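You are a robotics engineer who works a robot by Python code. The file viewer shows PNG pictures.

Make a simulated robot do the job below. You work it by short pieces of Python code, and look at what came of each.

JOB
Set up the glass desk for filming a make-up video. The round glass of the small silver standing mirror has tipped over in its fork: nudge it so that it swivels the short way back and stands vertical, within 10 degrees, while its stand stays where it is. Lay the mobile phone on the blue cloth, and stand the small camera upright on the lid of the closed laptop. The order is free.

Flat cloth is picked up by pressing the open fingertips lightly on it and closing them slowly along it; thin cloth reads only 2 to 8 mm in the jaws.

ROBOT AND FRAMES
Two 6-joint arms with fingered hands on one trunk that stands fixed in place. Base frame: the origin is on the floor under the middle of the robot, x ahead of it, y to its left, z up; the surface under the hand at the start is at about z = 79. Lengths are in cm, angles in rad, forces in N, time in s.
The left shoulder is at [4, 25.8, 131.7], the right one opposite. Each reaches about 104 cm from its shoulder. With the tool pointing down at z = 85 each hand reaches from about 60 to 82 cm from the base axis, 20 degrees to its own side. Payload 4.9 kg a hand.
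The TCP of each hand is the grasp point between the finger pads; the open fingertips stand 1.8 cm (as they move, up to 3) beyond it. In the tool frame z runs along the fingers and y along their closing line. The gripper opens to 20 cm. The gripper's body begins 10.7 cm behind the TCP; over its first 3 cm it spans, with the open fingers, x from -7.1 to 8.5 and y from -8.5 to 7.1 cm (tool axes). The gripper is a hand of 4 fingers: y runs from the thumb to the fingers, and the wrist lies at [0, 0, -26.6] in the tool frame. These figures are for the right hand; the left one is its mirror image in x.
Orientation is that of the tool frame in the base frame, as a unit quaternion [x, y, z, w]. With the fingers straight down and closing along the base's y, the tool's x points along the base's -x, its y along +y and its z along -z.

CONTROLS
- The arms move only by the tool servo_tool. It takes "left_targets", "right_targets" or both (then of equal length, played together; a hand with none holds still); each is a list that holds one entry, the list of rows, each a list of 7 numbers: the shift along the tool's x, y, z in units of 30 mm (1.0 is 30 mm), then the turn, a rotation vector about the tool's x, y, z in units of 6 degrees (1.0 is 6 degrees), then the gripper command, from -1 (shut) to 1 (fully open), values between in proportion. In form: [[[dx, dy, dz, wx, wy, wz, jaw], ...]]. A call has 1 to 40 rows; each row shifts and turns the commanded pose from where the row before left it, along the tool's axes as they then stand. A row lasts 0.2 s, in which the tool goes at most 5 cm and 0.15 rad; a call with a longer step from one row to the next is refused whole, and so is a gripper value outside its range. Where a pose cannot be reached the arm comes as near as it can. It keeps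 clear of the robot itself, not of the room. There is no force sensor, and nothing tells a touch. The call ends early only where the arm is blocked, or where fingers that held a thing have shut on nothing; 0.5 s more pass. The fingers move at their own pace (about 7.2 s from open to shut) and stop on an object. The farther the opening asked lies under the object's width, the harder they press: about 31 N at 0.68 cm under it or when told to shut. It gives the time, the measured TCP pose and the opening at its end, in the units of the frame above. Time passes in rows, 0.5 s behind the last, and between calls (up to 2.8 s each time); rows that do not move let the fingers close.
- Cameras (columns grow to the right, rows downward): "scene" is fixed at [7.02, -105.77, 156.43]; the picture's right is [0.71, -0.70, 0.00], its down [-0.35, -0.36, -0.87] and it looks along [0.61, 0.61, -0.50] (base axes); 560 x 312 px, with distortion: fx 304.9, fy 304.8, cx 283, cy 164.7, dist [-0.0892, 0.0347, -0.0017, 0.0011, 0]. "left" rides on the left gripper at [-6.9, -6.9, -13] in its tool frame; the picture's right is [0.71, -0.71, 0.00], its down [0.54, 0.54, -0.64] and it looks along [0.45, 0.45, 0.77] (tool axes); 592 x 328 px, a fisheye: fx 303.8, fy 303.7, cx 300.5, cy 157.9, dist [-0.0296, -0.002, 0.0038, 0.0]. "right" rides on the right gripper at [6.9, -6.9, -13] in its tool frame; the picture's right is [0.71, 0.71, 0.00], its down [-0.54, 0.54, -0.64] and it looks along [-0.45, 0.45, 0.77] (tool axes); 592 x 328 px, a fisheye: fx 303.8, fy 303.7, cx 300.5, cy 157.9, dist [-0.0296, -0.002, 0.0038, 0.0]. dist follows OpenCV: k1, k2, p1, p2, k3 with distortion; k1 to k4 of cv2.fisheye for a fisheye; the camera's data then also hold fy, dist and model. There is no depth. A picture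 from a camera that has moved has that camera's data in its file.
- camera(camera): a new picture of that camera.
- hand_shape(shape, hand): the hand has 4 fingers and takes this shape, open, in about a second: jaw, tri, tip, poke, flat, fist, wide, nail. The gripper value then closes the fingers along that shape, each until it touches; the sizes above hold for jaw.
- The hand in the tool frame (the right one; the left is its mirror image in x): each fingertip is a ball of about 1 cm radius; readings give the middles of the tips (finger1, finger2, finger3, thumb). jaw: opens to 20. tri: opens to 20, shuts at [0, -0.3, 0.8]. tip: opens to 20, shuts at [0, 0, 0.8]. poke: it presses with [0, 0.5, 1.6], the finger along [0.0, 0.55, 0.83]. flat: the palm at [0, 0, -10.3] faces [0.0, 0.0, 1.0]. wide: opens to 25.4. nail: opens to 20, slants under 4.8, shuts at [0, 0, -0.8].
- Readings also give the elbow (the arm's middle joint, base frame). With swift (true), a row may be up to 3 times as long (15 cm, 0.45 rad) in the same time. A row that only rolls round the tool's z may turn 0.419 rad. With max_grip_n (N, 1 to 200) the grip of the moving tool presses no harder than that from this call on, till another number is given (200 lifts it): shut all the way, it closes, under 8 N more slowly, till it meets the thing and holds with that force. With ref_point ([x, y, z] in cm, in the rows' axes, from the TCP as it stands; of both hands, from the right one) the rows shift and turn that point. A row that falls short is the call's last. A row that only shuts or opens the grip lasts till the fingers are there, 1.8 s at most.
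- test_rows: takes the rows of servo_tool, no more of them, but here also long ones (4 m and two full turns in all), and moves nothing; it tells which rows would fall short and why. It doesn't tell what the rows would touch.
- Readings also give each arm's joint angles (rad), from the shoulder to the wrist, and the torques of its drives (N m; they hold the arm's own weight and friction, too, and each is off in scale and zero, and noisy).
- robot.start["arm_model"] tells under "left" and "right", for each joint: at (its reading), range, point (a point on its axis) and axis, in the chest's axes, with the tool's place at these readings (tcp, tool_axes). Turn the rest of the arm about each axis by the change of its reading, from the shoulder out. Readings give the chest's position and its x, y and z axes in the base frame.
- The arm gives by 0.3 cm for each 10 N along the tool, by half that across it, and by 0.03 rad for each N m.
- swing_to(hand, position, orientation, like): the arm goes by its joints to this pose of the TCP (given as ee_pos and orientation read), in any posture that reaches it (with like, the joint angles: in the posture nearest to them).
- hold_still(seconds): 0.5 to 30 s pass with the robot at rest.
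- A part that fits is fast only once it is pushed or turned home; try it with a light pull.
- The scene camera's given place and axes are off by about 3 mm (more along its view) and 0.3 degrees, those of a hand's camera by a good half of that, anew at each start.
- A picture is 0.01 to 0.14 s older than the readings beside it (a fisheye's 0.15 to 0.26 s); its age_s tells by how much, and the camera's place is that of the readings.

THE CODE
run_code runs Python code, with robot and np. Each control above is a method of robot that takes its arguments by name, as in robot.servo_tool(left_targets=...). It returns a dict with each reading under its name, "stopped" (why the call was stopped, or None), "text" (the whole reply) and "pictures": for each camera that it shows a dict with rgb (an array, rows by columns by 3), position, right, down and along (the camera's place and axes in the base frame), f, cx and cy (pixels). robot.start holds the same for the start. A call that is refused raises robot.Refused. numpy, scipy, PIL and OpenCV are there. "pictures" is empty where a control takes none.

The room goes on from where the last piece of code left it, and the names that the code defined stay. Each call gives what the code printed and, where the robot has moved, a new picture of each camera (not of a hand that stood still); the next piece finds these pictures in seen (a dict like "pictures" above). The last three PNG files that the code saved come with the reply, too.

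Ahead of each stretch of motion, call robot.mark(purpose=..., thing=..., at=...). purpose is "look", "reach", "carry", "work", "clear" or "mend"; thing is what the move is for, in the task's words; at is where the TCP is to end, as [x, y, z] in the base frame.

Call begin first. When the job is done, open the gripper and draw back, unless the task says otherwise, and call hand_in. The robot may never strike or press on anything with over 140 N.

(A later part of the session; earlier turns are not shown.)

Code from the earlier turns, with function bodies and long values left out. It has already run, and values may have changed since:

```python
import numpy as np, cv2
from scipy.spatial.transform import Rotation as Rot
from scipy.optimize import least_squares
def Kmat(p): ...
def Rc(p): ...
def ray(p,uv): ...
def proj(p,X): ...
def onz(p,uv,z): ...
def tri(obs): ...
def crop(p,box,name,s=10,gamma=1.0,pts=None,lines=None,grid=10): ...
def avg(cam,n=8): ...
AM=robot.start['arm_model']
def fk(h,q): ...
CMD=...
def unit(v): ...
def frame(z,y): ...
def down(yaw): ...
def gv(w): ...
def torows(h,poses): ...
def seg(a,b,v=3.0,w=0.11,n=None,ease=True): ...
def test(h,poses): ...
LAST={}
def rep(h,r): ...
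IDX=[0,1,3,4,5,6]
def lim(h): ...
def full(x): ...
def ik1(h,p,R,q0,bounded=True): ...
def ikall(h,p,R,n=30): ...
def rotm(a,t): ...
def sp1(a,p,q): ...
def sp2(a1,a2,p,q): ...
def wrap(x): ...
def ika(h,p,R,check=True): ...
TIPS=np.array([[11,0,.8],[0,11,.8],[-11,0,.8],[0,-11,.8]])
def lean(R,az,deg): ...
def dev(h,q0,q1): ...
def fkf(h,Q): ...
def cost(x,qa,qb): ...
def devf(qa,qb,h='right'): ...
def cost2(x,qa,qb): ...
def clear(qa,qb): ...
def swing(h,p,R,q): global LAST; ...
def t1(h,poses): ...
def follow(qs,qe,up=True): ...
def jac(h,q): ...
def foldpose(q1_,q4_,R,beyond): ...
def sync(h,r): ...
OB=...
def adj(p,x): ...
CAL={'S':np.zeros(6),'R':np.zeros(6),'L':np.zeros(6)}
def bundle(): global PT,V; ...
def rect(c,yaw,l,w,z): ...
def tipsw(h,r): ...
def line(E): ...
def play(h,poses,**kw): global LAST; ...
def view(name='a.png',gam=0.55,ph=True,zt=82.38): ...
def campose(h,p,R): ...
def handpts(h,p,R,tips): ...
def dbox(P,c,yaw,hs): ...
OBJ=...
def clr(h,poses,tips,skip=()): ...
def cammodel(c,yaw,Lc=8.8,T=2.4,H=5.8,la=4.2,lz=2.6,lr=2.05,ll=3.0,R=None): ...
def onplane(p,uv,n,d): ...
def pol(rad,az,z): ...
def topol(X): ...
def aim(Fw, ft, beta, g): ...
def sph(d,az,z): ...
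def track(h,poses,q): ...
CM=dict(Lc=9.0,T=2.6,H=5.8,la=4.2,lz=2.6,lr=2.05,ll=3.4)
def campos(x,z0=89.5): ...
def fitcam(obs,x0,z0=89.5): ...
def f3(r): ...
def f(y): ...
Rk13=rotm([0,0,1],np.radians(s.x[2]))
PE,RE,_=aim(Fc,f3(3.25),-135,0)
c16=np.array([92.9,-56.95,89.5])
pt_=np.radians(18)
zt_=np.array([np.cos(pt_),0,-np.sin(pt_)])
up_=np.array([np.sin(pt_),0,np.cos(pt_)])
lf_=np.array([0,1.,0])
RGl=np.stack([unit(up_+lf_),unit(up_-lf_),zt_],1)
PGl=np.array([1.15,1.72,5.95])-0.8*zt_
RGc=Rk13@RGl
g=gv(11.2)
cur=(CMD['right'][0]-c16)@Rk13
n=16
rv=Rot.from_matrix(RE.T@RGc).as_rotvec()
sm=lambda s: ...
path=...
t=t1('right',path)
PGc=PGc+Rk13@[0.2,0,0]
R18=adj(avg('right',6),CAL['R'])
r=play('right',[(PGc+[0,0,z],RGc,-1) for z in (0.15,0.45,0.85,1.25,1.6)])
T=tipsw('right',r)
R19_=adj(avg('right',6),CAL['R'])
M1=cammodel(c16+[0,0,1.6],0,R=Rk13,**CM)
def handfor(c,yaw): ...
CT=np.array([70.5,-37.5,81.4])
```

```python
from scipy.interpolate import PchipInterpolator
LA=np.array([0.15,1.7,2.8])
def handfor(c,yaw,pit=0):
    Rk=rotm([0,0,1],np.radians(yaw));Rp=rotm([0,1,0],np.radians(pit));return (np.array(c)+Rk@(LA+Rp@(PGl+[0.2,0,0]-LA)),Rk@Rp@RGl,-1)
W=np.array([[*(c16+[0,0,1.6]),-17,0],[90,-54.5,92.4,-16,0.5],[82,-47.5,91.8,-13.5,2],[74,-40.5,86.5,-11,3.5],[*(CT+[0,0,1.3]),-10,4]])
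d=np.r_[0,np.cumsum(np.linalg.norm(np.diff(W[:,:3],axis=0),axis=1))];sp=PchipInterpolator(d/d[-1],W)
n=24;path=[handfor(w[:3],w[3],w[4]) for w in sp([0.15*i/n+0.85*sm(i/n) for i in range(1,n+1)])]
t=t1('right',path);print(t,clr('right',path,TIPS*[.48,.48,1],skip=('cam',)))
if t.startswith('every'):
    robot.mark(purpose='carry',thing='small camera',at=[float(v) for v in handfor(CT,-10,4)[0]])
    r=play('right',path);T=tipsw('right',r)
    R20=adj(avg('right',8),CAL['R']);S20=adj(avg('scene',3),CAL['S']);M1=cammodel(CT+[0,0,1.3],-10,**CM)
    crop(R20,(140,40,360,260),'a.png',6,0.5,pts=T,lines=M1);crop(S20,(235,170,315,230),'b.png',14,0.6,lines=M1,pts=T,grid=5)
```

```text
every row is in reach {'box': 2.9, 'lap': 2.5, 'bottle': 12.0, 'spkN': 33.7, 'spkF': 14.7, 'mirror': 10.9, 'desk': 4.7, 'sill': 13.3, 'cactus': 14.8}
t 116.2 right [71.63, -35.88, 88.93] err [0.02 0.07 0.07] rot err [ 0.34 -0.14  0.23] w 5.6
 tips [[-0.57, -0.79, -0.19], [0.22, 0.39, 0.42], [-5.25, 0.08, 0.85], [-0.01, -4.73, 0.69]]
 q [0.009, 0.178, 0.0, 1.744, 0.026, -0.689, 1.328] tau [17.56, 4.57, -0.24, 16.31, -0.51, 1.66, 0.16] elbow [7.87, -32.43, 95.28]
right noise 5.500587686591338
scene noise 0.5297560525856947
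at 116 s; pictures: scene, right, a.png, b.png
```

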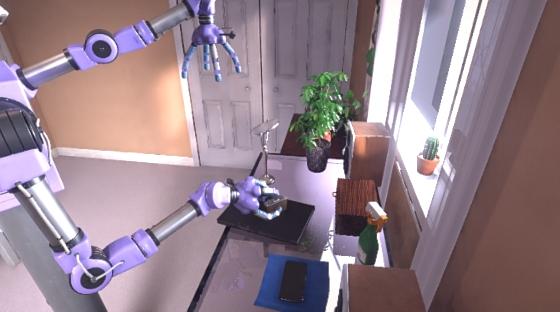

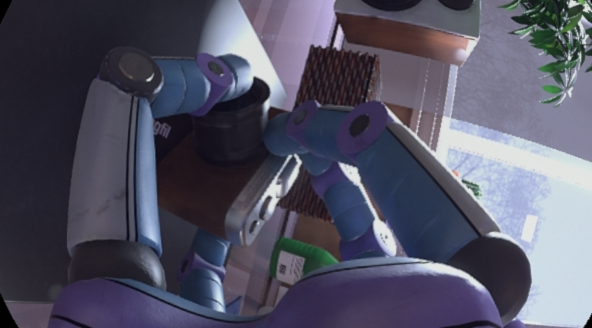

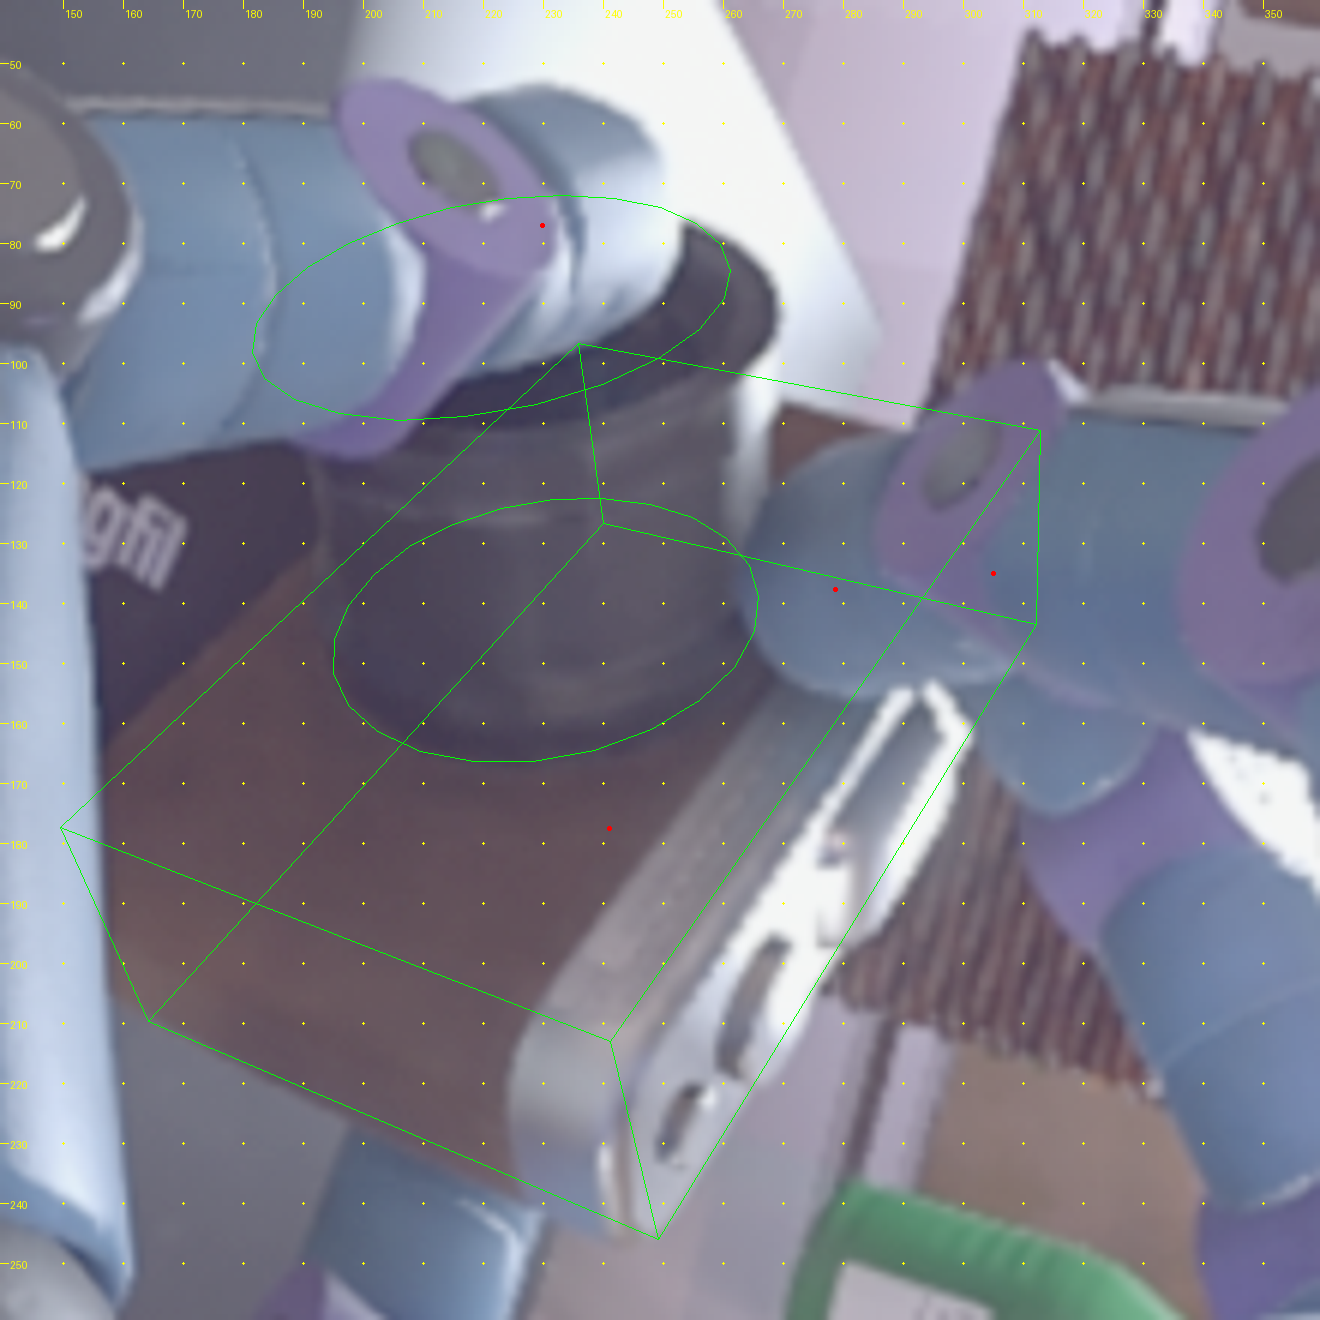

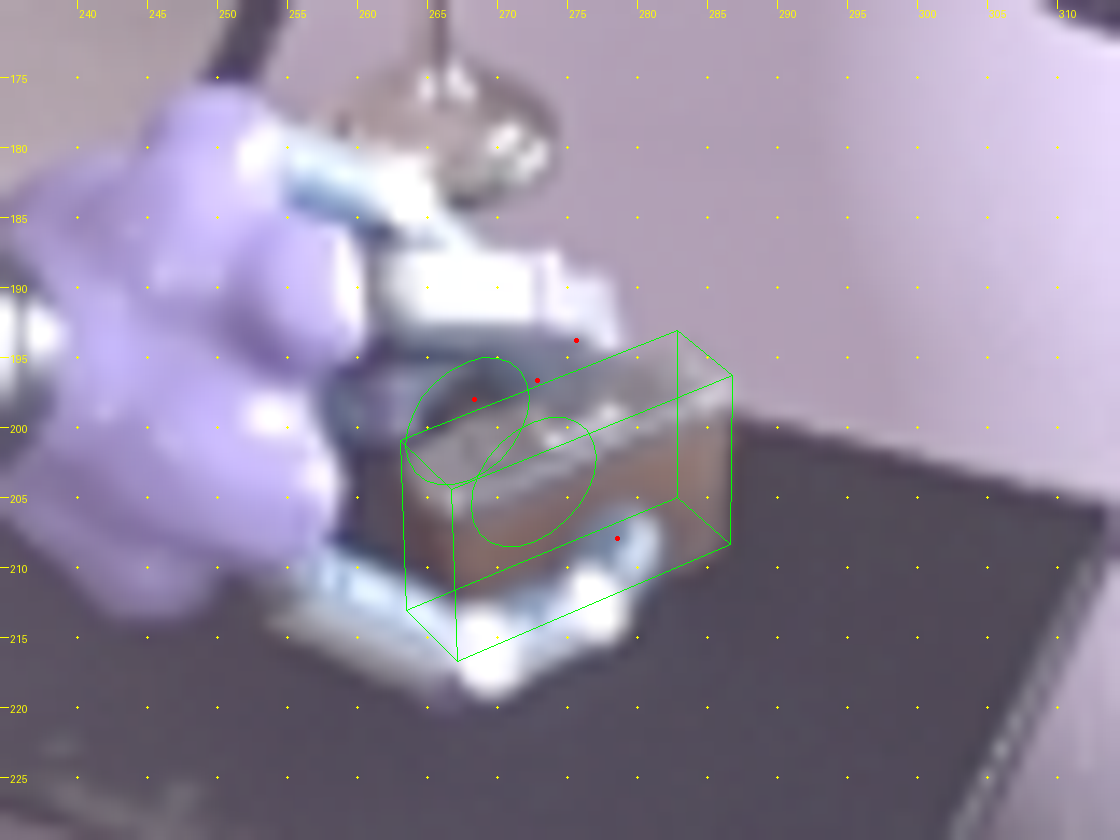

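```python
path=[handfor(CT+[0,0,z],-10,4) for z in (0.95,0.6,0.35,0.17,0.05,0.05)]
r=play('right',path)
pL,RLc,_=path[-1];g=gv(11.2)
robot.mark(purpose='clear',thing='small camera',at=[58,-40,101])
r=play('right',[(pL,RLc,g)]*3);T=tipsw('right',r);Rk10=rotm([0,0,1],np.radians(-10));print((T-CT)@Rk10)
R21=adj(avg('right',6),CAL['R']);M1=cammodel(CT,-10,**CM)
crop(R21,(140,20,360,260),'a.png',5,0.5,pts=T,lines=M1)
```

```text
t 117.9 right [71.73, -35.87, 87.79] err [0.12 0.08 0.18] rot err [ 0.16 -0.19  0.12] w 5.6
 tips [[-0.56, -0.8, -0.21], [0.22, 0.39, 0.42], [-5.26, 0.27, 0.63], [-0.01, -4.73, 0.69]]
 q [0.005, 0.171, 0.0, 1.721, 0.003, -0.658, 1.323] tau [14.18, 3.96, -0.37, 12.22, -0.22, 0.8, 0.28] elbow [7.45, -32.23, 95.13]
t 119.9 right [71.56, -35.92, 87.72] err [-0.05  0.03  0.11] rot err [ 0.16 -0.19  0.12] w 11.55
 tips [[6.51, 0.02, 0.81], [-0.01, 6.63, 0.71], [-7.58, 0.0, 0.83], [-0.03, -6.62, 0.82]]
 q [0.005, 0.169, 0.0, 1.716, -0.002, -0.653, 1.323] tau [16.1, 4.85, -0.38, 14.76, -0.29, 1.38, 0.24] elbow [7.9, -32.21, 94.82]
[[ 3.23  6.32 10.32]
 [ 3.18 -2.96 10.39]
 [-0.44 -3.6   1.02]
 [-0.23  6.41  1.67]]
right noise 2.7618292311612014
at 120 s; pictures: scene, right, a.png
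```

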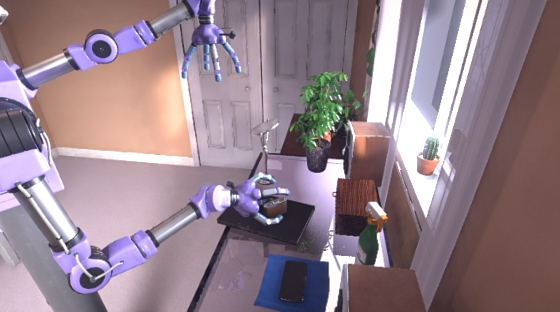

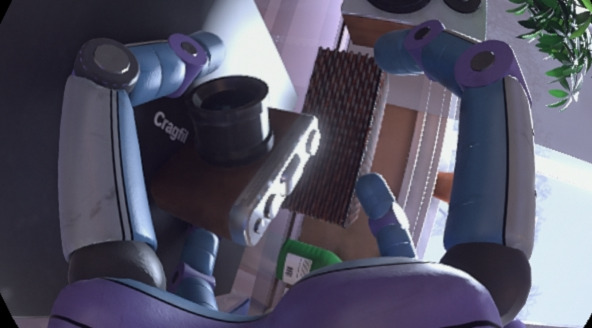

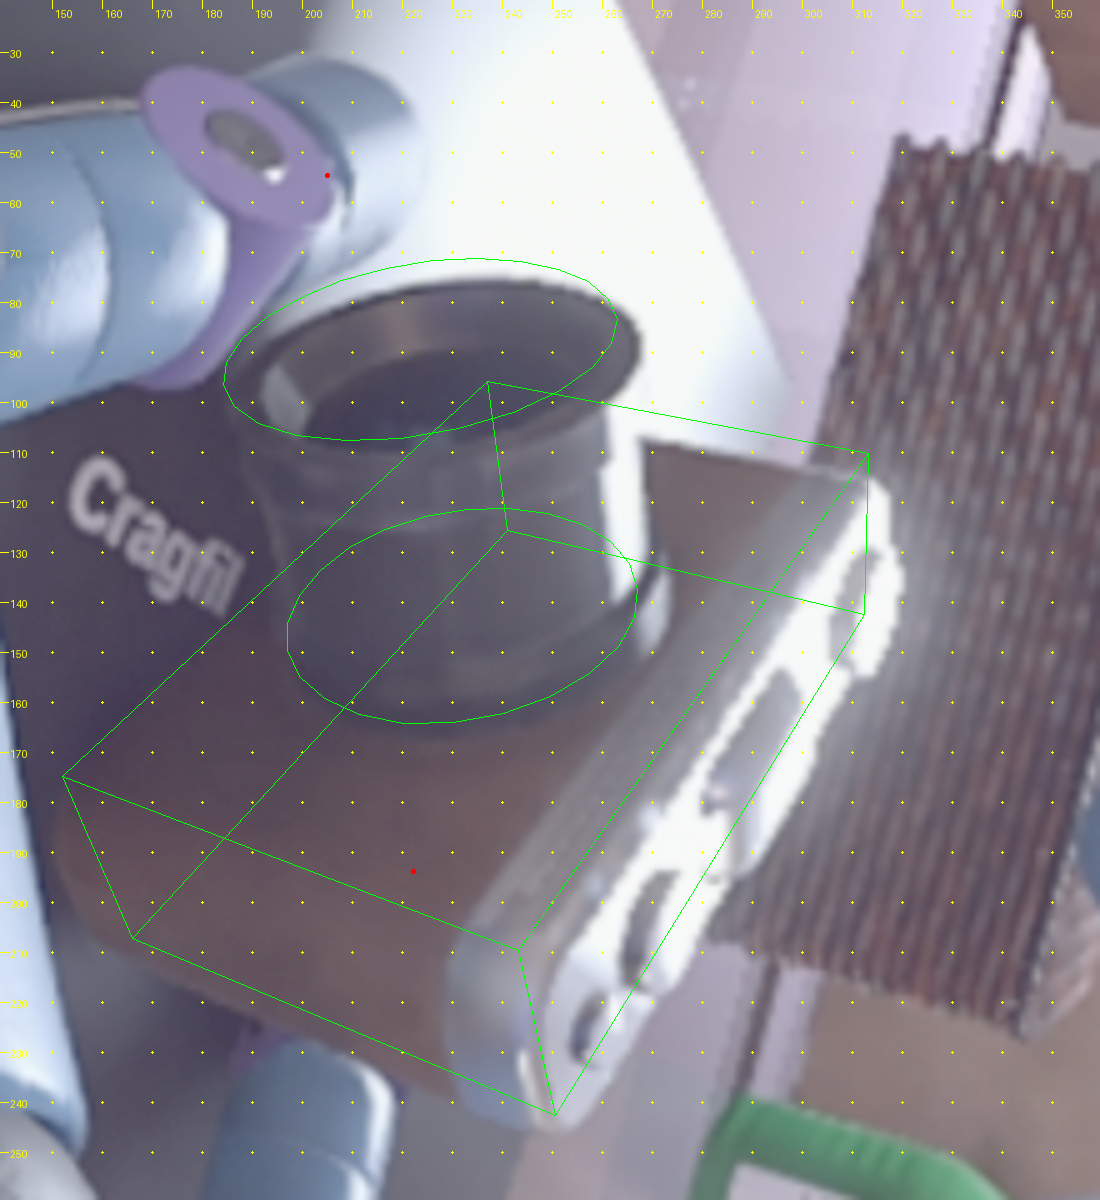

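```python
def mframe(az): a=np.radians(az);return np.array([np.cos(a),np.sin(a),0]),np.array([-np.sin(a),np.cos(a),0])
ZZ=np.array([0,0,1.])
def mdirs(az,ph):
    ax,m=mframe(az);f=np.radians(ph);return ax,m*np.cos(f)-ZZ*np.sin(f),m*np.sin(f)+ZZ*np.cos(f)   # axis, toward low rim, upper-face normal
def mrim(C,az,ph,rad,off,n=120):
    ax,e,nn=mdirs(az,ph);a=np.linspace(0,2*np.pi,n+1)[:,None];return C+rad*(ax*np.cos(a)+e*np.sin(a))+nn*off
def sil(p,C,az,ph,rad,th,pts):
    uv=proj(p,np.r_[mrim(C,az,ph,rad,th),mrim(C,az,ph,rad,-th)]);H=uv[cv2.convexHull(uv.astype(np.float32),returnPoints=False)[:,0]]
    e=np.roll(H,-1,0)-H;nr=np.c_[e[:,1],-e[:,0]];nr/=np.linalg.norm(nr,axis=1)[:,None]+1e-12;nr*=np.sign(((H-H.mean(0))*nr).sum(1))[:,None]
    return np.array([((np.array(q)-H)*nr).sum(1).max() for q in pts])
SI={'S':[(249.7,132.5),(253,128),(258,124.3),(263,121.7),(272,118.7),(277,118.7),(278.6,122),(275,126.5),(270,129.3),(257,135),(252,135.3)],
'R0':[(287,267),(290,258),(297,251.5),(314,244),(322,241),(332,241.5),(337.5,247),(337,257),(291,275.5),(298,279.5)],
'R2':[(286.3,279),(352.7,253.5),(349,250),(335,256.5),(305,268),(289,274.5),(298,278.5),(344,261)],
'R3':[(330.5,262),(338,262.5),(352,255.5),(372,242.5),(384,229.5),(345,243),(360,232),(374,222.5),(383,217.8),(334,255)]}
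ST={'S':[(265.5,179),(265.3,170),(264.6,155)],'R0':[(310.6,186),(311.7,200),(312,220)],'R1':[(336.7,182),(332,200),(326.5,225),(320,255)],'R2':[(321.2,134),(321.1,155),(321,180),(320.7,205)],'R3':[(325.8,106),(332,127),(338,153),(345,180)]}
def f(x):
    C=x[:3];e=[sil(V[k],C,*x[3:7],P) for k,P in SI.items()]
    for k,P in ST.items():
        for uv in P:
            d=ray(V[k],uv);n_=unit(np.cross(d,ZZ));o=C-V[k]['position'];e.append([304*(o@n_)/np.linalg.norm(o)])
    for k,uv in OB['pivN'].items(): e.append(0.6*(proj(V[k],C-x[7]*mframe(x[3])[0])-uv))
    e.append(0.6*(proj(V['S'],C+x[7]*mframe(x[3])[0])-(267.3,119.8)))
    return np.concatenate(e)
s=least_squares(f,[85.8,-14.5,106,39,22,5.7,0.3,6.2],loss='soft_l1');MX=s.x;print(MX,np.sqrt((s.fun**2).mean()))
def mlines(C,az,ph):
    a=np.linspace(0,2*np.pi,40);B=np.array([C[0],C[1],79.2]);ax=mframe(az)[0]
    return [mrim(C,az,ph,MX[5],MX[6]),mrim(C,az,ph,MX[5],-MX[6]),np.linspace(B,C-[0,0,6.5],8),B+3.75*np.c_[np.cos(a),np.sin(a),0*a],[C-ax*6.5,C+ax*6.5]]
ML=mlines(MX[:3],*MX[3:5])
crop(V['S'],(235,105,300,195),'a.png',10,lines=ML);crop(V['R3'],(295,85,400,275),'b.png',5,0.8,lines=ML);crop(V['R2'],(270,110,380,300),'c.png',5,0.8,lines=ML)
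```

```text
[ 86.72 -13.92 106.    37.03  23.36   6.78   0.47   7.11] 0.5932391841589005
at 120 s; pictures: a.png, b.png, c.png
```

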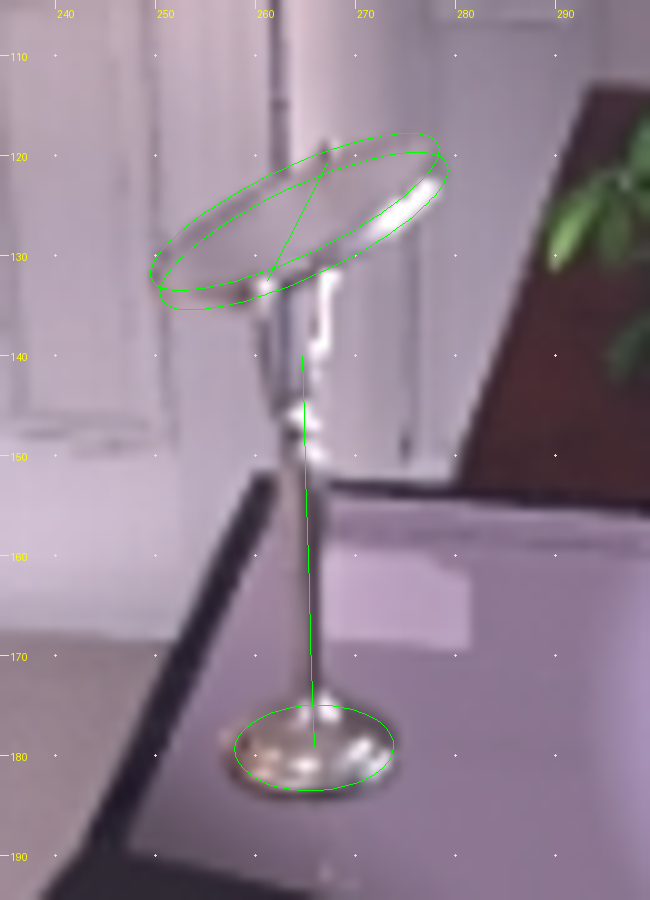

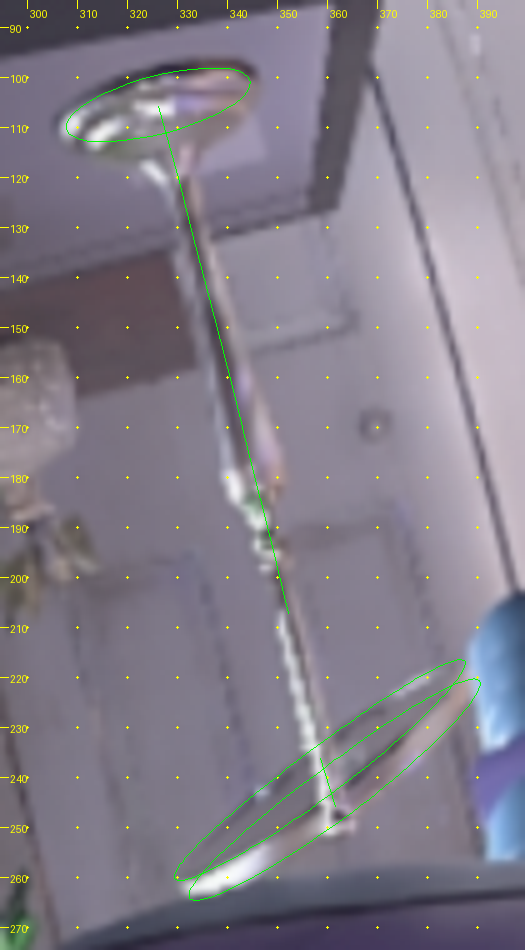

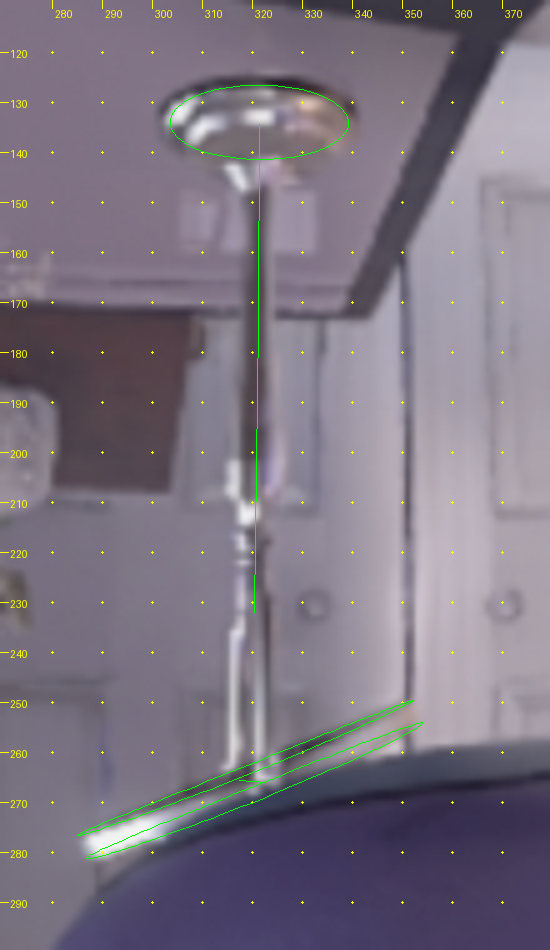

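```python
MC=np.array([86.55,-14.05,106.0]);MAZ=37.2
def ball(ph,rho=None,off=1.35):
    ax,e,nn=mdirs(MAZ,ph);rho=np.interp(ph,[23,90],[5.5,5.0]) if rho is None else rho;return MC+rho*e+off*nn
def handR(az,pit,beta):
    a,p_,b=np.radians([az,pit,beta]);z=np.array([np.cos(a)*np.cos(p_),np.sin(a)*np.cos(p_),-np.sin(p_)]);rt=unit(np.cross(z,ZZ));dn=np.cross(z,rt);x=dn*np.cos(b)+rt*np.sin(b);return np.stack([x,np.cross(z,x),z],1)
def fingerpts(rr):
    k=np.interp(rr,[1.3,4.3,5.4,11],[5.4,7.9,8.55,9.15]);k2=np.interp(rr,[1.3,4.3,5.4,11],[2.85,5.55,6.45,10.55]);P=[]
    for d in TIPS*[1/11,1/11,0]:
        ch=[d*5.6+[0,0,-11],d*k+[0,0,-5.6],d*k2+[0,0,-2],d*rr+[0,0,.8]]
        P.append(np.concatenate([np.linspace(ch[i],ch[i+1],4)[1:] for i in range(3)]))
    return np.array(P)
def ddisc(P,ph):
    ax,e,nn=mdirs(MAZ,ph);q=P-MC;return np.hypot(np.maximum(np.hypot(q@ax,q@e)-6.8,0),np.maximum(np.abs(q@nn)-.35,0))-1.1
for az,pit,beta,rr in((8,15,-125,11),(0,20,-135,11),(0,20,-135,9),(0,20,-115,8),(5,20,-135,11),(-5,20,-135,11)):
    R=handR(az,pit,beta);FP=fingerpts(rr)
    D=np.array([ddisc(ball(ph)-R@f3(rr)+FP@R.T,ph) for ph in range(23,92,4)]).min(0)
    ps=[(ball(ph)-R@f3(rr),R,gv(2*rr-2)) for ph in (5,30,60,90)]
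    print(az,pit,beta,rr,D[[0,1,3]].min(1),D[2].round(1));print('  ',track('right',ps,np.array(LAST['right_joint angles']))[[0,3]],t1('right',[(pL+[-4,0,10],RLc,g)]+ps))
```

```text
8 15 -125 11 [15.39  3.16 13.  ] [ 7.2  5.6  4.1  3.2  2.3  1.4  0.9  0.4 -0.1]
   [[ 0.44 -0.57  0.    1.59 -0.14 -0.86  0.63]
 [ 0.45 -0.43  0.    1.48 -0.06 -0.74  0.65]] right hand would fall short: row 2, 3, 4, 5 (row 2: the arm would meet the robot's body; short by 26.7 cm and 0.262 rad; no clear posture reaches the last pose from here; it does with the tool turned by [0.017, 0.436, 0.297] rad about the base axes)
0 20 -135 11 [12.96  2.57 12.74] [ 7.2  5.7  4.2  3.4  2.5  1.7  1.1  0.5 -0.1]
   [[ 0.58 -0.57  0.    1.47 -0.35 -0.99  1.12]
 [ 0.57 -0.44  0.    1.38 -0.29 -0.87  1.14]] right hand would fall short: row 2, 3, 4, 5 (row 2: the arm would meet the robot's body; short by 27.9 cm and 0.122 rad; no clear posture reaches the last pose from here; it does with the tool turned by [0.122, 0.367, 0.349] rad about the base axes)
0 20 -135 9 [ 9.39 -0.03  9.98] [ 6.4  5.   3.5  2.8  2.1  1.3  0.9  0.4 -0.1]
   [[ 0.54 -0.55  0.    1.51 -0.32 -0.97  1.09]
 [ 0.54 -0.42  0.    1.4  -0.26 -0.86  1.11]] right hand would fall short: row 2, 3, 4, 5 (row 2: the arm would meet the robot's body; short by 25.7 cm and 0.105 rad; no clear posture reaches the last pose from here; it does with the tool turned by [0.122, 0.367, 0.349] rad about the base axes)
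0 20 -115 8 [10.61  0.67  8.54] [ 6.4  4.7  3.   2.4  1.8  1.2  0.8  0.3 -0.1]
   [[ 0.48 -0.58  0.    1.51 -0.37 -0.9   0.72]
 [ 0.49 -0.44  0.    1.4  -0.31 -0.8   0.76]] right hand would fall short: row 2, 3, 4, 5 (row 2: the arm would meet the robot's body; short by 25.7 cm and 0.297 rad; no clear posture reaches the last pose from here; it does with the tool turned by [0.175, 0.175, 0.471] rad about the base axes)
5 20 -135 11 [13.36  2.59 12.98] [ 6.8  5.3  3.9  3.1  2.3  1.5  1.   0.4 -0.1]
   [[ 0.55 -0.55  0.    1.53 -0.19 -1.01  0.99]
 [ 0.55 -0.41  0.    1.43 -0.12 -0.89  0.99]] right hand would fall short: row 2, 3, 4, 5 (row 2: the arm would meet the robot's body; short by 26.8 cm and 0.157 rad; no clear posture reaches the last pose from here; it does with the tool turned by [0.087, 0.384, 0.349] rad about the base axes)
-5 20 -135 11 [12.58  2.56 12.27] [ 7.6  6.1  4.5  3.6  2.7  1.8  1.2  0.5 -0.1]
   [[ 0.61 -0.59  0.    1.41 -0.51 -0.98  1.27]
 [ 0.6  -0.46  0.    1.31 -0.47 -0.87  1.3 ]] right hand would fall short: row 2, 3, 4, 5 (row 2: the arm would meet the robot's body; short by 28.6 cm and 0.07 rad; no clear posture reaches the last pose from here; it does with the tool turned by [0.175, -0.017, 0.489] rad about the base axes)
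at 120 s; pictures: scene
```

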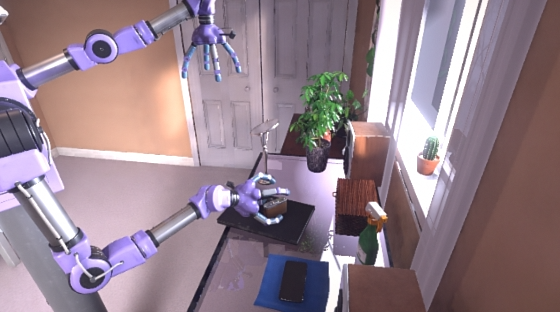

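```python
ql=np.array(LAST['left_joint angles']);FLt=np.array([-11.02,0,0.76]);FP=fingerpts(11);Ll=np.array(AM['left']['range'])
sync('left',LAST)
for yaw in(-21,-35,-50):
  for az,ln in((-53,32),(-53,42),(-35,35),(-35,45),(-70,35)):
    R=lean(down(yaw),az,ln)
    D=np.array([ddisc(ball(ph)-R@FLt+FP@R.T,ph) for ph in range(23,95,4)]).min(0)
    ps=[(ball(ph)-R@FLt,R,1.0) for ph in (8,30,50,70,92)];pp=seg(CMD['left'],ps[0])+ps[1:]
    Q=track('left',pp,ql);mg=np.minimum(Q-Ll[:,0],Ll[:,1]-Q)[:,IDX].min(0)
    print(yaw,az,ln,D[[0,1,3]].min().round(1),D[2,3:].round(1),'margins',mg,Q[-1][IDX])
```

```text
-21 -53 32 9.2 [ 3.6  2.6  1.7  1.1  0.5 -0.1] margins [-0.01 -2.41  0.46  1.16 -0.18 -0.08] [-1.16 -2.71  1.09  0.77  0.61 -2.4 ]
-21 -53 42 9.4 [ 4.2  3.1  2.   1.3  0.6 -0.1] margins [-0.04 -2.42  0.48  1.19 -0.22 -0.12] [-1.19 -2.73  1.17  1.32  0.55 -2.91]
-21 -35 35 9.6 [ 3.6  2.7  1.7  1.1  0.5 -0.1] margins [ 0.02 -2.41  0.47  1.2  -0.21 -0.11] [-1.13 -2.63  1.18  0.96  0.34 -2.43]
-21 -35 45 9.5 [ 4.1  3.1  2.   1.3  0.6 -0.1] margins [-0.02 -2.41  0.48  0.78 -0.27 -0.57] [-1.18 -2.64  1.25  2.    0.3  -3.45]
-21 -70 35 8.8 [ 3.7  2.7  1.7  1.1  0.5 -0.1] margins [-0.07 -2.42  0.45  1.11 -0.14 -0.04] [-1.22 -2.79  0.98  0.73  0.84 -2.48]
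-35 -53 32 10.7 [ 3.7  2.7  1.7  1.1  0.5 -0.1] margins [-0.04 -2.42  0.47  1.16 -0.18 -0.1 ] [-1.19 -2.76  1.05  0.72  0.63 -2.65]
-35 -53 42 10.6 [ 4.3  3.2  2.   1.3  0.6 -0.1] margins [-0.08 -2.42  0.48  1.2  -0.22 -0.31] [-1.23 -2.78  1.12  1.25  0.56 -3.14]
-35 -35 35 10.7 [ 3.8  2.7  1.7  1.1  0.5 -0.1] margins [ 0.   -2.41  0.47  1.19 -0.2  -0.11] [-1.15 -2.68  1.17  0.93  0.35 -2.7 ]
-35 -35 45 10.5 [ 4.3  3.2  2.   1.3  0.6 -0.1] margins [-0.05 -2.42  0.5   0.84  0.93 -0.82] [-1.2  -2.69  1.23  1.92  0.31 -3.68]
-35 -70 35 10.4 [ 3.8  2.8  1.8  1.1  0.5 -0.1] margins [-0.12 -2.45  0.46  1.12 -0.15 -0.07] [-1.27 -2.83  0.92  0.68  0.86 -2.72]
-50 -53 32 11.7 [ 3.8  2.7  1.7  1.1  0.5 -0.1] margins [-0.09 -2.43  0.46  1.13 -0.15 -0.08] [-1.24 -2.81  0.97  0.63  0.67 -2.89]
-50 -53 42 11.4 [ 4.3  3.2  2.1  1.3  0.6 -0.1] margins [-0.13 -2.46  0.48  1.17 -0.19 -0.52] [-1.28 -2.84  1.04  1.13  0.58 -3.34]
-50 -35 35 11.6 [ 3.8  2.8  1.8  1.1  0.5 -0.1] margins [-0.03 -2.41  0.47  1.15 -0.16 -0.2 ] [-1.18 -2.74  1.11  0.82  0.38 -2.93]
-50 -35 45 11.5 [ 4.4  3.2  2.1  1.3  0.6 -0.1] margins [-0.07 -2.41  0.49  0.96 -0.23 -1.02] [-1.22 -2.75  1.18  1.77  0.32 -3.85]
-50 -70 35 11.7 [ 3.8  2.8  1.8  1.1  0.5 -0.1] margins [-0.19 -2.5   0.46  1.11 -0.14 -0.1 ] [-1.35 -2.88  0.8   0.58  0.91 -2.96]
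at 120 s; pictures: none, as the robot has not moved
```

```python
for yaw in(-21,-50):
  for az,ln in((-53,32),(-53,45),(-35,35),(-15,45),(-70,35),(-90,40)):
    R=lean(down(yaw),az,ln)
    print(yaw,az,ln)
    for ph in (8,92): print('    ',[q[IDX] for q in ika('left',ball(ph)-R@FLt,R,False) if q[3]>.165 and abs(q[1])<1.5])
```

```text
-21 -53 32
     [array([ 0.72, -0.43,  1.32,  0.71, -2.03,  2.12]), array([ 0.72, -0.43,  1.32,  2.49,  2.03, -2.38])]
     [array([ 0.77, -0.43,  1.09,  0.58, -1.75,  1.99]), array([ 0.77, -0.43,  1.09,  2.64,  1.76, -2.24])]
-21 -53 45
     [array([ 0.59, -0.4 ,  1.42,  0.74, -1.75,  1.91]), array([ 0.59, -0.4 ,  1.42,  2.8 ,  1.75, -2.31])]
     [array([ 0.64, -0.4 ,  1.18,  0.65, -1.5 ,  1.79]), array([ 0.64, -0.4 ,  1.18,  2.91,  1.5 , -2.23])]
-21 -35 35
     [array([ 0.61, -0.53,  1.42,  0.38, -1.82,  1.92]), array([ 0.61, -0.53,  1.42,  2.38,  1.82, -2.36])]
     [array([ 0.66, -0.51,  1.18,  0.29, -1.57,  1.87]), array([ 0.66, -0.51,  1.18,  2.5 ,  1.57, -2.2 ])]
-21 -15 45
     [array([ 0.43, -0.67,  1.48, -0.1 , -1.37,  1.65]), array([ 0.43, -0.67,  1.48,  2.27,  1.37, -2.27])]
     [array([ 0.5 , -0.61,  1.23, -0.16, -1.18,  1.71]), array([ 0.5 , -0.61,  1.23,  2.33,  1.18, -2.08])]
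-21 -70 35
     [array([ 0.8 , -0.34,  1.23,  1.  , -2.12,  2.23]), array([ 0.8 , -0.34,  1.23,  2.69,  2.12, -2.37])]
     [array([ 0.85, -0.35,  0.98,  0.85, -1.83,  2.04]), array([ 0.85, -0.35,  0.98,  2.84,  1.83, -2.25])]
-21 -90 40
     [array([ 0.94, -0.24,  1.01,  1.35, -2.22,  2.35]), array([ 0.94, -0.24,  1.01,  2.9 ,  2.22, -2.37])]
     [array([ 1.04, -0.26,  0.68,  1.16, -1.9 ,  2.08]), array([ 1.04, -0.26,  0.68,  3.08,  1.9 , -2.29])]
-50 -53 32
     [array([ 0.79, -0.31,  1.22,  0.8 , -1.98,  1.57]), array([ 0.79, -0.31,  1.22,  2.64,  1.98, -2.87])]
     [array([ 0.85, -0.33,  0.97,  0.66, -1.7 ,  1.43]), array([ 0.85, -0.33,  0.97,  2.77,  1.7 , -2.75])]
-50 -53 45
     [array([ 0.66, -0.28,  1.3 ,  0.84, -1.7 ,  1.37]), array([ 0.66, -0.28,  1.3 ,  2.95,  1.7 , -2.81])]
     [array([ 0.72, -0.3 ,  1.05,  0.74, -1.45,  1.22]), array([ 0.72, -0.3 ,  1.05,  3.05,  1.45, -2.75])]
-50 -35 35
     [array([ 0.69, -0.4 ,  1.35,  0.52, -1.82,  1.43]), array([ 0.69, -0.4 ,  1.35,  2.51,  1.82, -2.86])]
     [array([ 0.73, -0.4 ,  1.11,  0.4 , -1.57,  1.35]), array([ 0.73, -0.4 ,  1.11,  2.62,  1.57, -2.72])]
-50 -15 45
     [array([ 0.52, -0.53,  1.47,  0.07, -1.46,  1.18]), array([ 0.52, -0.53,  1.47,  2.37,  1.46, -2.8 ])]
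     [array([ 0.57, -0.51,  1.24, -0.02, -1.25,  1.2 ]), array([ 0.57, -0.51,  1.24,  2.43,  1.25, -2.63])]
-50 -70 35
     [array([ 0.86, -0.24,  1.09,  1.04, -2.02,  1.62]), array([ 0.86, -0.24,  1.09,  2.84,  2.02, -2.87])]
     [array([ 0.94, -0.26,  0.8 ,  0.89, -1.72,  1.43]), array([ 0.94, -0.26,  0.8 ,  2.98,  1.72, -2.77])]
-50 -90 40
     [array([ 1.02, -0.17,  0.8 ,  1.31, -2.08,  1.66]), array([ 1.02, -0.17,  0.8 ,  3.04,  2.08, -2.9 ])]
     []
at 120 s; pictures: none, as the robot has not moved
```

```python
RM=lean(down(-46),-56,30)
def mpose(ph,rho=None): return (ball(ph,rho)-RM@FLt,RM,1.0)
qe=[q for q in ika('left',*mpose(5)[:2]) if q[5]>0 and q[3]>.2][0];print(qe)
pl0=fk('left',ql)[0];n=20
PLa=[]
for i in range(1,n+1):
    s=0.35*i/n+0.65*sm(i/n);p,R,_=fk('left',ql+(qe-ql)*s);PLa.append((p+(CMD['left'][0]-pl0)*(1-s),Rot.from_matrix(R).as_matrix(),1.0))
PLa[-1]=mpose(5)
print(np.array([[*(p+R@FLt),ddisc(p+FP@R.T,23).min(),(p+TIPS@R.T)[:,2].min()] for p,R,g_ in PLa]))
arc=[mpose(ph) for ph in range(12,96,6)]
print(t1('left',PLa+arc),clr('left',PLa+arc,TIPS,skip=('cam',)))
W=np.array([[0,0,0,0],[-1,0,1.2,0],[-7,0,7,1],[-13,-3,13,5],[-16,-7,15,9]],float)
d=np.r_[0,np.cumsum(np.linalg.norm(np.diff(W[:,:3],axis=0),axis=1))];sp=PchipInterpolator(d/d[-1],W)
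PRa=[(pL+Rk10@w[:3],Rk10@rotm([0,1,0],np.radians(w[3]))@Rk10.T@RLc,gv(11.2)) for w in sp([0.15*min(1,i/16)+0.85*sm(i/16) for i in range(1,n+1)])]
print(PRa[-1][0],track('right',PRa,np.array(LAST['right_joint angles']))[-1])
print(robot.test_rows(left_targets=[torows('left',PLa)],right_targets=[torows('right',PRa)])['text'])
print(np.abs(np.array(torows('left',PLa))).max(0))
```

```text
[ 0.82 -0.32  0.    1.2   2.59  2.05 -2.82]
[[ 84.2   -1.67 128.07  23.25 127.87]
 [ 84.54  -2.14 127.23  22.24 126.8 ]
 [ 84.93  -2.72 126.18  21.01 125.46]
 [ 85.33  -3.38 124.96  19.58 123.87]
 [ 85.72  -4.1  123.6   18.01 122.06]
 [ 86.07  -4.85 122.13  16.34 120.06]
 [ 86.34  -5.6  120.59  14.62 117.93]
 [ 86.53  -6.33 119.02  12.9  115.69]
 [ 86.62  -7.02 117.45  11.23 113.41]
 [ 86.6   -7.65 115.92   9.63 111.12]
 [ 86.47  -8.2  114.46   8.14 108.88]
 [ 86.24  -8.66 113.09   6.79 106.72]
 [ 85.92  -9.02 111.83   5.59 104.69]
 [ 85.54  -9.3  110.7    4.55 102.82]
 [ 85.11  -9.48 109.71   3.69 101.13]
 [ 84.65  -9.59 108.86   2.98  99.64]
 [ 84.2   -9.64 108.15   2.42  98.38]
 [ 83.79  -9.64 107.59   2.    97.35]
 [ 83.43  -9.62 107.16   1.69  96.55]
 [ 83.17  -9.59 106.87   1.49  95.99]]
left hand would fall short: row 19, 20, 21, 22, 23, 27, 28, 30 (row 19: the arm would meet the robot's body; short by 0.7 cm and 0.017 rad; no clear posture reaches the last pose from here; it does with the tool turned by [-0.244, -0.017, -0.07] rad about the base axes) {'box': 36.1, 'lap': 14.0, 'bottle': 55.5, 'spkN': 69.4, 'spkF': 37.4, 'mirror': -5.9, 'desk': 13.4, 'sill': 56.0, 'cactus': 60.2}
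[ 54.64 -40.06 102.61] [nan nan nan nan nan nan nan]
left hand would fall short: row 19, 20 (row 19: the arm would meet the robot's body; short by 0.7 cm and 0.017 rad; no clear posture reaches the last pose from here; it does with the tool turned by [-0.157, 0.157, -0.122] rad about the base axes)
right hand would fall short: row 16 (row 16: the arm can't take that pose from this posture; short by 0.4 cm and 0.0 rad; no clear posture reaches the last pose from here; it does with the tool turned by [-0.052, -0.262, 0.0] rad about the base axes)
left fingertips at the last pose, as now bent (base frame): [[83.1, -9.7, 106.8], [84.4, 4.5, 100.5], [69.5, 3.7, 96.0], [68.3, -10.4, 102.4]]
right fingertips at the last pose, as now bent (base frame): [[58.4, -36.1, 106.1], [56.8, -45.3, 106.2], [51.7, -45.1, 97.5], [53.7, -35.2, 98.2]]
[0.2  0.05 0.66 0.14 0.33 0.32 1.  ]
at 120 s; pictures: scene
```

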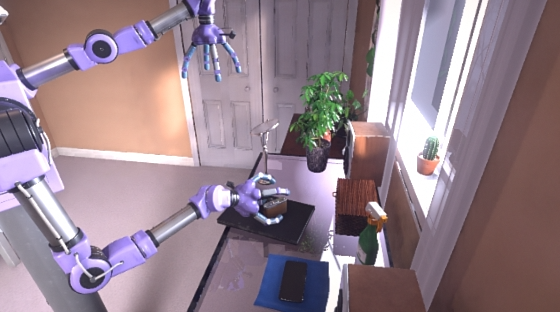

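```python
def lpath(RM,n=20):
    mp=lambda ph:(ball(ph)-RM@FLt,RM,1.0)
    qe=[q for q in ika('left',*mp(5)[:2],False) if q[5]>0 and q[3]>.2 and abs(q[1])<1.5][0];P=[]
    for i in range(1,n+1):
        s=0.35*i/n+0.65*sm(i/n);p,R,_=fk('left',ql+(qe-ql)*s);P.append((p+(CMD['left'][0]-pl0)*(1-s),Rot.from_matrix(R).as_matrix(),1.0))
    P[-1]=mp(5);return P,[mp(ph) for ph in range(12,98,6)],qe
for yaw,az,ln in((-50,-66,27),(-52,-72,24),(-54,-62,28),(-53,-68,20),(-52,-80,22)):
    R=lean(down(yaw),az,ln);P,arc,qe=lpath(R);Q=track('left',arc,qe)
    D=np.array([ddisc(ball(ph)-R@FLt+FP@R.T,ph) for ph in range(23,95,4)]).min(0)
    Dc=min(ddisc(ball(ph)-R@FLt+R@[-7.6,-7.6,-14],ph)-2 for ph in(60,92))
    print(yaw,az,ln,qe[IDX],Q[-1][IDX],D[2,3:].round(1),round(Dc,1),t1('left',P+arc)[:130])
W=np.array([[0,0,0,0],[-0.8,0,1.2,0],[-5.5,0,7,1],[-9,-0.5,14,6]],float)
d=np.r_[0,np.cumsum(np.linalg.norm(np.diff(W[:,:3],axis=0),axis=1))];sp=PchipInterpolator(d/d[-1],W)
PRa=[(pL+Rk10@w[:3],Rk10@rotm([0,1,0],np.radians(w[3]))@Rk10.T@RLc,gv(11.2)) for w in sp([0.15*min(1,i/14)+0.85*sm(i/14) for i in range(1,21)])]
print(PRa[-1][0],track('right',PRa,np.array(LAST['right_joint angles']))[-1],t1('right',PRa))
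print(proj(V['S'],handpts('right',*PRa[-1][:2],TIPS*[.6,.6,1])[0][[11,23,35,47]]))
```

```text
-50 -66 27 [ 0.92 -0.28  1.07  2.61  2.13 -2.91] [ 1.01 -0.3   0.75  2.79  1.79 -2.75] [ 3.4  2.4  1.5  1.   0.4 -0.1] 7.4 every row is in reach
-52 -72 24 [ 1.   -0.27  0.96  2.59  2.19 -2.97] [ 1.12 -0.29  0.59  2.8   1.8  -2.78] [ 3.1  2.2  1.4  0.9  0.4 -0.1] 7.0 every row is in reach
-54 -62 28 [ 0.91 -0.28  1.08  2.64  2.08 -2.97] [ 0.99 -0.3   0.77  2.8   1.75 -2.82] [ 3.5  2.5  1.6  1.   0.5 -0.1] 8.0 every row is in reach
-53 -68 20 [ 1.03 -0.3   0.94  2.48  2.22 -3.01] [ 1.15 -0.31  0.55  2.72  1.82 -2.79] [ 2.9  2.   1.2  0.8  0.3 -0.1] 6.5 every row is in reach
-52 -80 22 [ 1.07 -0.27  0.86  2.58  2.23 -2.98] [ 1.27 -0.28  0.34  2.87  1.75 -2.76] [ 2.9  2.   1.2  0.8  0.3 -0.1] 6.4 every row is in reach
[ 62.66 -34.88 101.61] [-0.08  0.32  0.    2.23  0.34 -1.29  1.53] every row is in reach
[[253.   156.93]
 [266.98 167.92]
 [256.63 192.53]
 [243.54 180.25]]
at 120 s; pictures: scene
```

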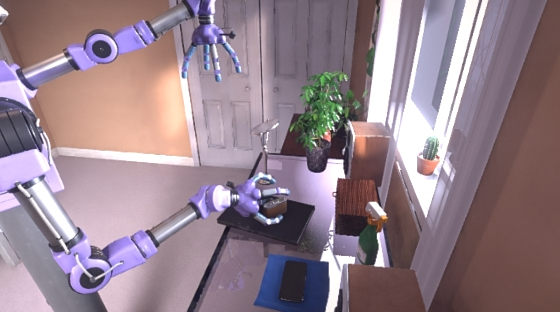

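```python
RM=lean(down(-50),-66,27);n=24;PLa,arc,qe=lpath(RM,n)
W=np.array([[0,0,0],[-0.8,0,1.2],[-5.5,0.1,7.5],[-11.5,1.5,13]],float)
d=np.r_[0,np.cumsum(np.linalg.norm(np.diff(W,axis=0),axis=1))];sp=PchipInterpolator(d/d[-1],W)
RW=handR(22,40,-50);rv=Rot.from_matrix(RLc.T@RW).as_rotvec()
ez=lambda s:(lambda a:0.6*a+0.4*sm(a))(np.clip(s,0,1))
PRa=[(pL+Rk10@sp(np.interp(i,[0,1,3,8,14,20,24],[0,.02,.13,.55,.85,.98,1])),RLc@Rot.from_rotvec(rv*ez((i-8)/16)).as_matrix(),gv(11.2)) for i in range(1,n+1)]
OBJ['cam']=[CT+Rk10@[0,0,2.9],-10,[4.5,1.2,3.0]];OBJ['lens']=[CT+Rk10@[0,2.9,2.7],-10,[2.1,1.7,2.1]]
print(track('right',PRa,np.array(LAST['right_joint angles']))[::3],clr('right',PRa,TIPS*[.6,.6,1]),clr('right',PRa[8:],TIPS*[.6,.6,1]))
print(proj(campose('right',*PRa[-1][:2]),[MC+[0,0,7],MC,MC-[0,0,27],CT+[0,0,3]]))
t=robot.test_rows(left_targets=[torows('left',PLa)],right_targets=[torows('right',PRa)])['text'];print(t)
print(np.linalg.norm(np.array(torows('right',PRa))[:,3:6],axis=1).max()*np.radians(6))
```

```text
[[ 0.    0.17  0.    1.73 -0.01 -0.66  1.33]
 [-0.04  0.18  0.    1.84  0.03 -0.75  1.35]
 [-0.09  0.21  0.    1.99  0.08 -0.86  1.38]
 [-0.15  0.29  0.    2.08  0.19 -0.89  1.24]
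 [-0.2   0.48  0.    2.15  0.39 -0.88  0.96]
 [-0.21  0.71  0.    2.18  0.63 -0.85  0.61]
 [-0.19  0.87  0.    2.18  0.89 -0.89  0.22]
 [-0.11  0.91  0.    2.16  1.11 -1.05 -0.14]] {'box': 17.9, 'lap': 0.7, 'bottle': 28.2, 'spkN': 37.5, 'spkF': 35.5, 'cam': 0.6, 'mirror': 11.2, 'desk': 2.9, 'sill': 40.8, 'cactus': 43.5, 'lens': 0.6} {'box': 24.5, 'lap': 8.5, 'bottle': 30.9, 'spkN': 37.5, 'spkF': 41.4, 'cam': 3.9, 'mirror': 14.9, 'desk': 10.8, 'sill': 45.4, 'cactus': 47.1, 'lens': 5.8}
[[362.51 226.51]
 [360.61 183.12]
 [345.75  21.22]
 [205.06 -16.59]]
every row is in reach
left fingertips at the last pose, as now bent (base frame): [[83.2, -9.7, 106.8], [85.1, 4.5, 100.6], [69.9, 5.1, 97.2], [68.0, -9.1, 103.4]]
right fingertips at the last pose, as now bent (base frame): [[56.7, -28.7, 96.9], [62.5, -27.1, 104.0], [66.2, -36.5, 103.9], [59.7, -37.4, 96.2]]
0.13796726669290985
at 120 s; pictures: scene
```

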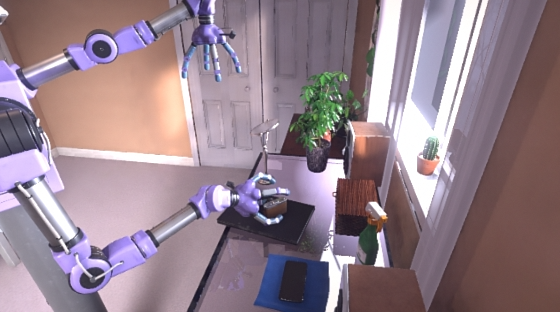

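```python
RW=handR(30,40,-50);rv=Rot.from_matrix(RLc.T@RW).as_rotvec()
PRa=[(pL+Rk10@sp(np.interp(i,[0,1,3,8,14,20,24],[0,.02,.13,.55,.85,.98,1])),RLc@Rot.from_rotvec(rv*ez((i-7)/17)).as_matrix(),gv(11.2)) for i in range(1,n+1)]
c=clr('right',PRa[6:],TIPS*[.6,.6,1]);print(c,track('right',PRa,np.array(LAST['right_joint angles']))[-1])
kw=dict(left_targets=[torows('left',PLa)],right_targets=[torows('right',PRa)])
t=robot.test_rows(**kw)['text'];print(t)
if t.startswith('every') and c['cam']>1.2:
    robot.mark(purpose='reach',thing='round glass of the standing mirror',at=[float(v) for v in PLa[-1][0]])
    r=robot.servo_tool(**kw);LAST=r;CMD['left']=list(PLa[-1]);CMD['right']=list(PRa[-1]);rep('left',r);rep('right',r);print(r['stopped'],[l for l in r['text'].split('\n') if 'reach' in l])
def mview(ph):
    global RM_,SM_
    RM_=adj(avg('right',8),CAL['R']);SM_=adj(avg('scene',3),CAL['S']);T=tipsw('left',LAST);ML=mlines(MC,MAZ,ph)
    print('tip',T[0],(T[0]-MC)@np.array(mdirs(MAZ,ph)).T)
    crop(RM_,(250,0,400,250),'a.png',5,0.8,lines=ML,pts=T);crop(SM_,(235,95,300,195),'b.png',10,lines=ML,pts=T)
mview(23.3)
```

```text
{'box': 22.8, 'lap': 7.0, 'bottle': 29.9, 'spkN': 35.6, 'spkF': 40.1, 'cam': 1.8, 'mirror': 14.1, 'desk': 9.3, 'sill': 44.1, 'cactus': 45.9, 'lens': 3.7} [-0.05  0.95  0.    2.08  1.39 -1.11 -0.52]
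every row is in reach
left fingertips at the last pose, as now bent (base frame): [[83.2, -9.7, 106.8], [85.1, 4.5, 100.6], [69.9, 5.1, 97.2], [68.0, -9.1, 103.4]]
right fingertips at the last pose, as now bent (base frame): [[56.2, -29.3, 96.9], [61.7, -26.9, 104.0], [66.7, -35.7, 103.9], [60.4, -37.5, 96.2]]
t 125.2 left [76.4, -2.06, 102.84] err [-0.01 -0.17  0.11] rot err [ 0.14  0.19 -0.15] w 19.98
 tips [[-11.02, -0.01, 0.76], [0.02, 11.07, 0.81], [10.94, 0.08, 0.79], [0.05, -11.03, 0.82]]
 q [0.927, -0.286, 0.0, 1.061, 2.611, 2.138, -2.913] tau [34.7, -5.24, 1.87, 10.57, 0.13, 0.12, 0.3] elbow [34.39, 15.31, 112.96]
t 125.2 right [60.47, -32.63, 100.69] err [-0.08 -0.15  0.08] rot err [ 0.35 -0.26  0.1 ] w 11.22
 tips [[6.51, 0.02, 0.81], [-0.01, 6.63, 0.71], [-6.56, -0.01, 0.76], [-0.03, -6.62, 0.82]]
 q [-0.061, 0.969, 0.0, 2.084, 1.391, -1.079, -0.525] tau [13.02, 14.28, -0.29, 7.65, -0.03, 1.28, 0.11] elbow [6.04, -56.8, 110.3]
None []
right noise 6.472712527233274
scene noise 0.5314914853272064
tip [ 83.14  -9.8  106.93] [-0.15  4.64  3.01]
at 125 s; pictures: scene, right, left, a.png, b.png
```

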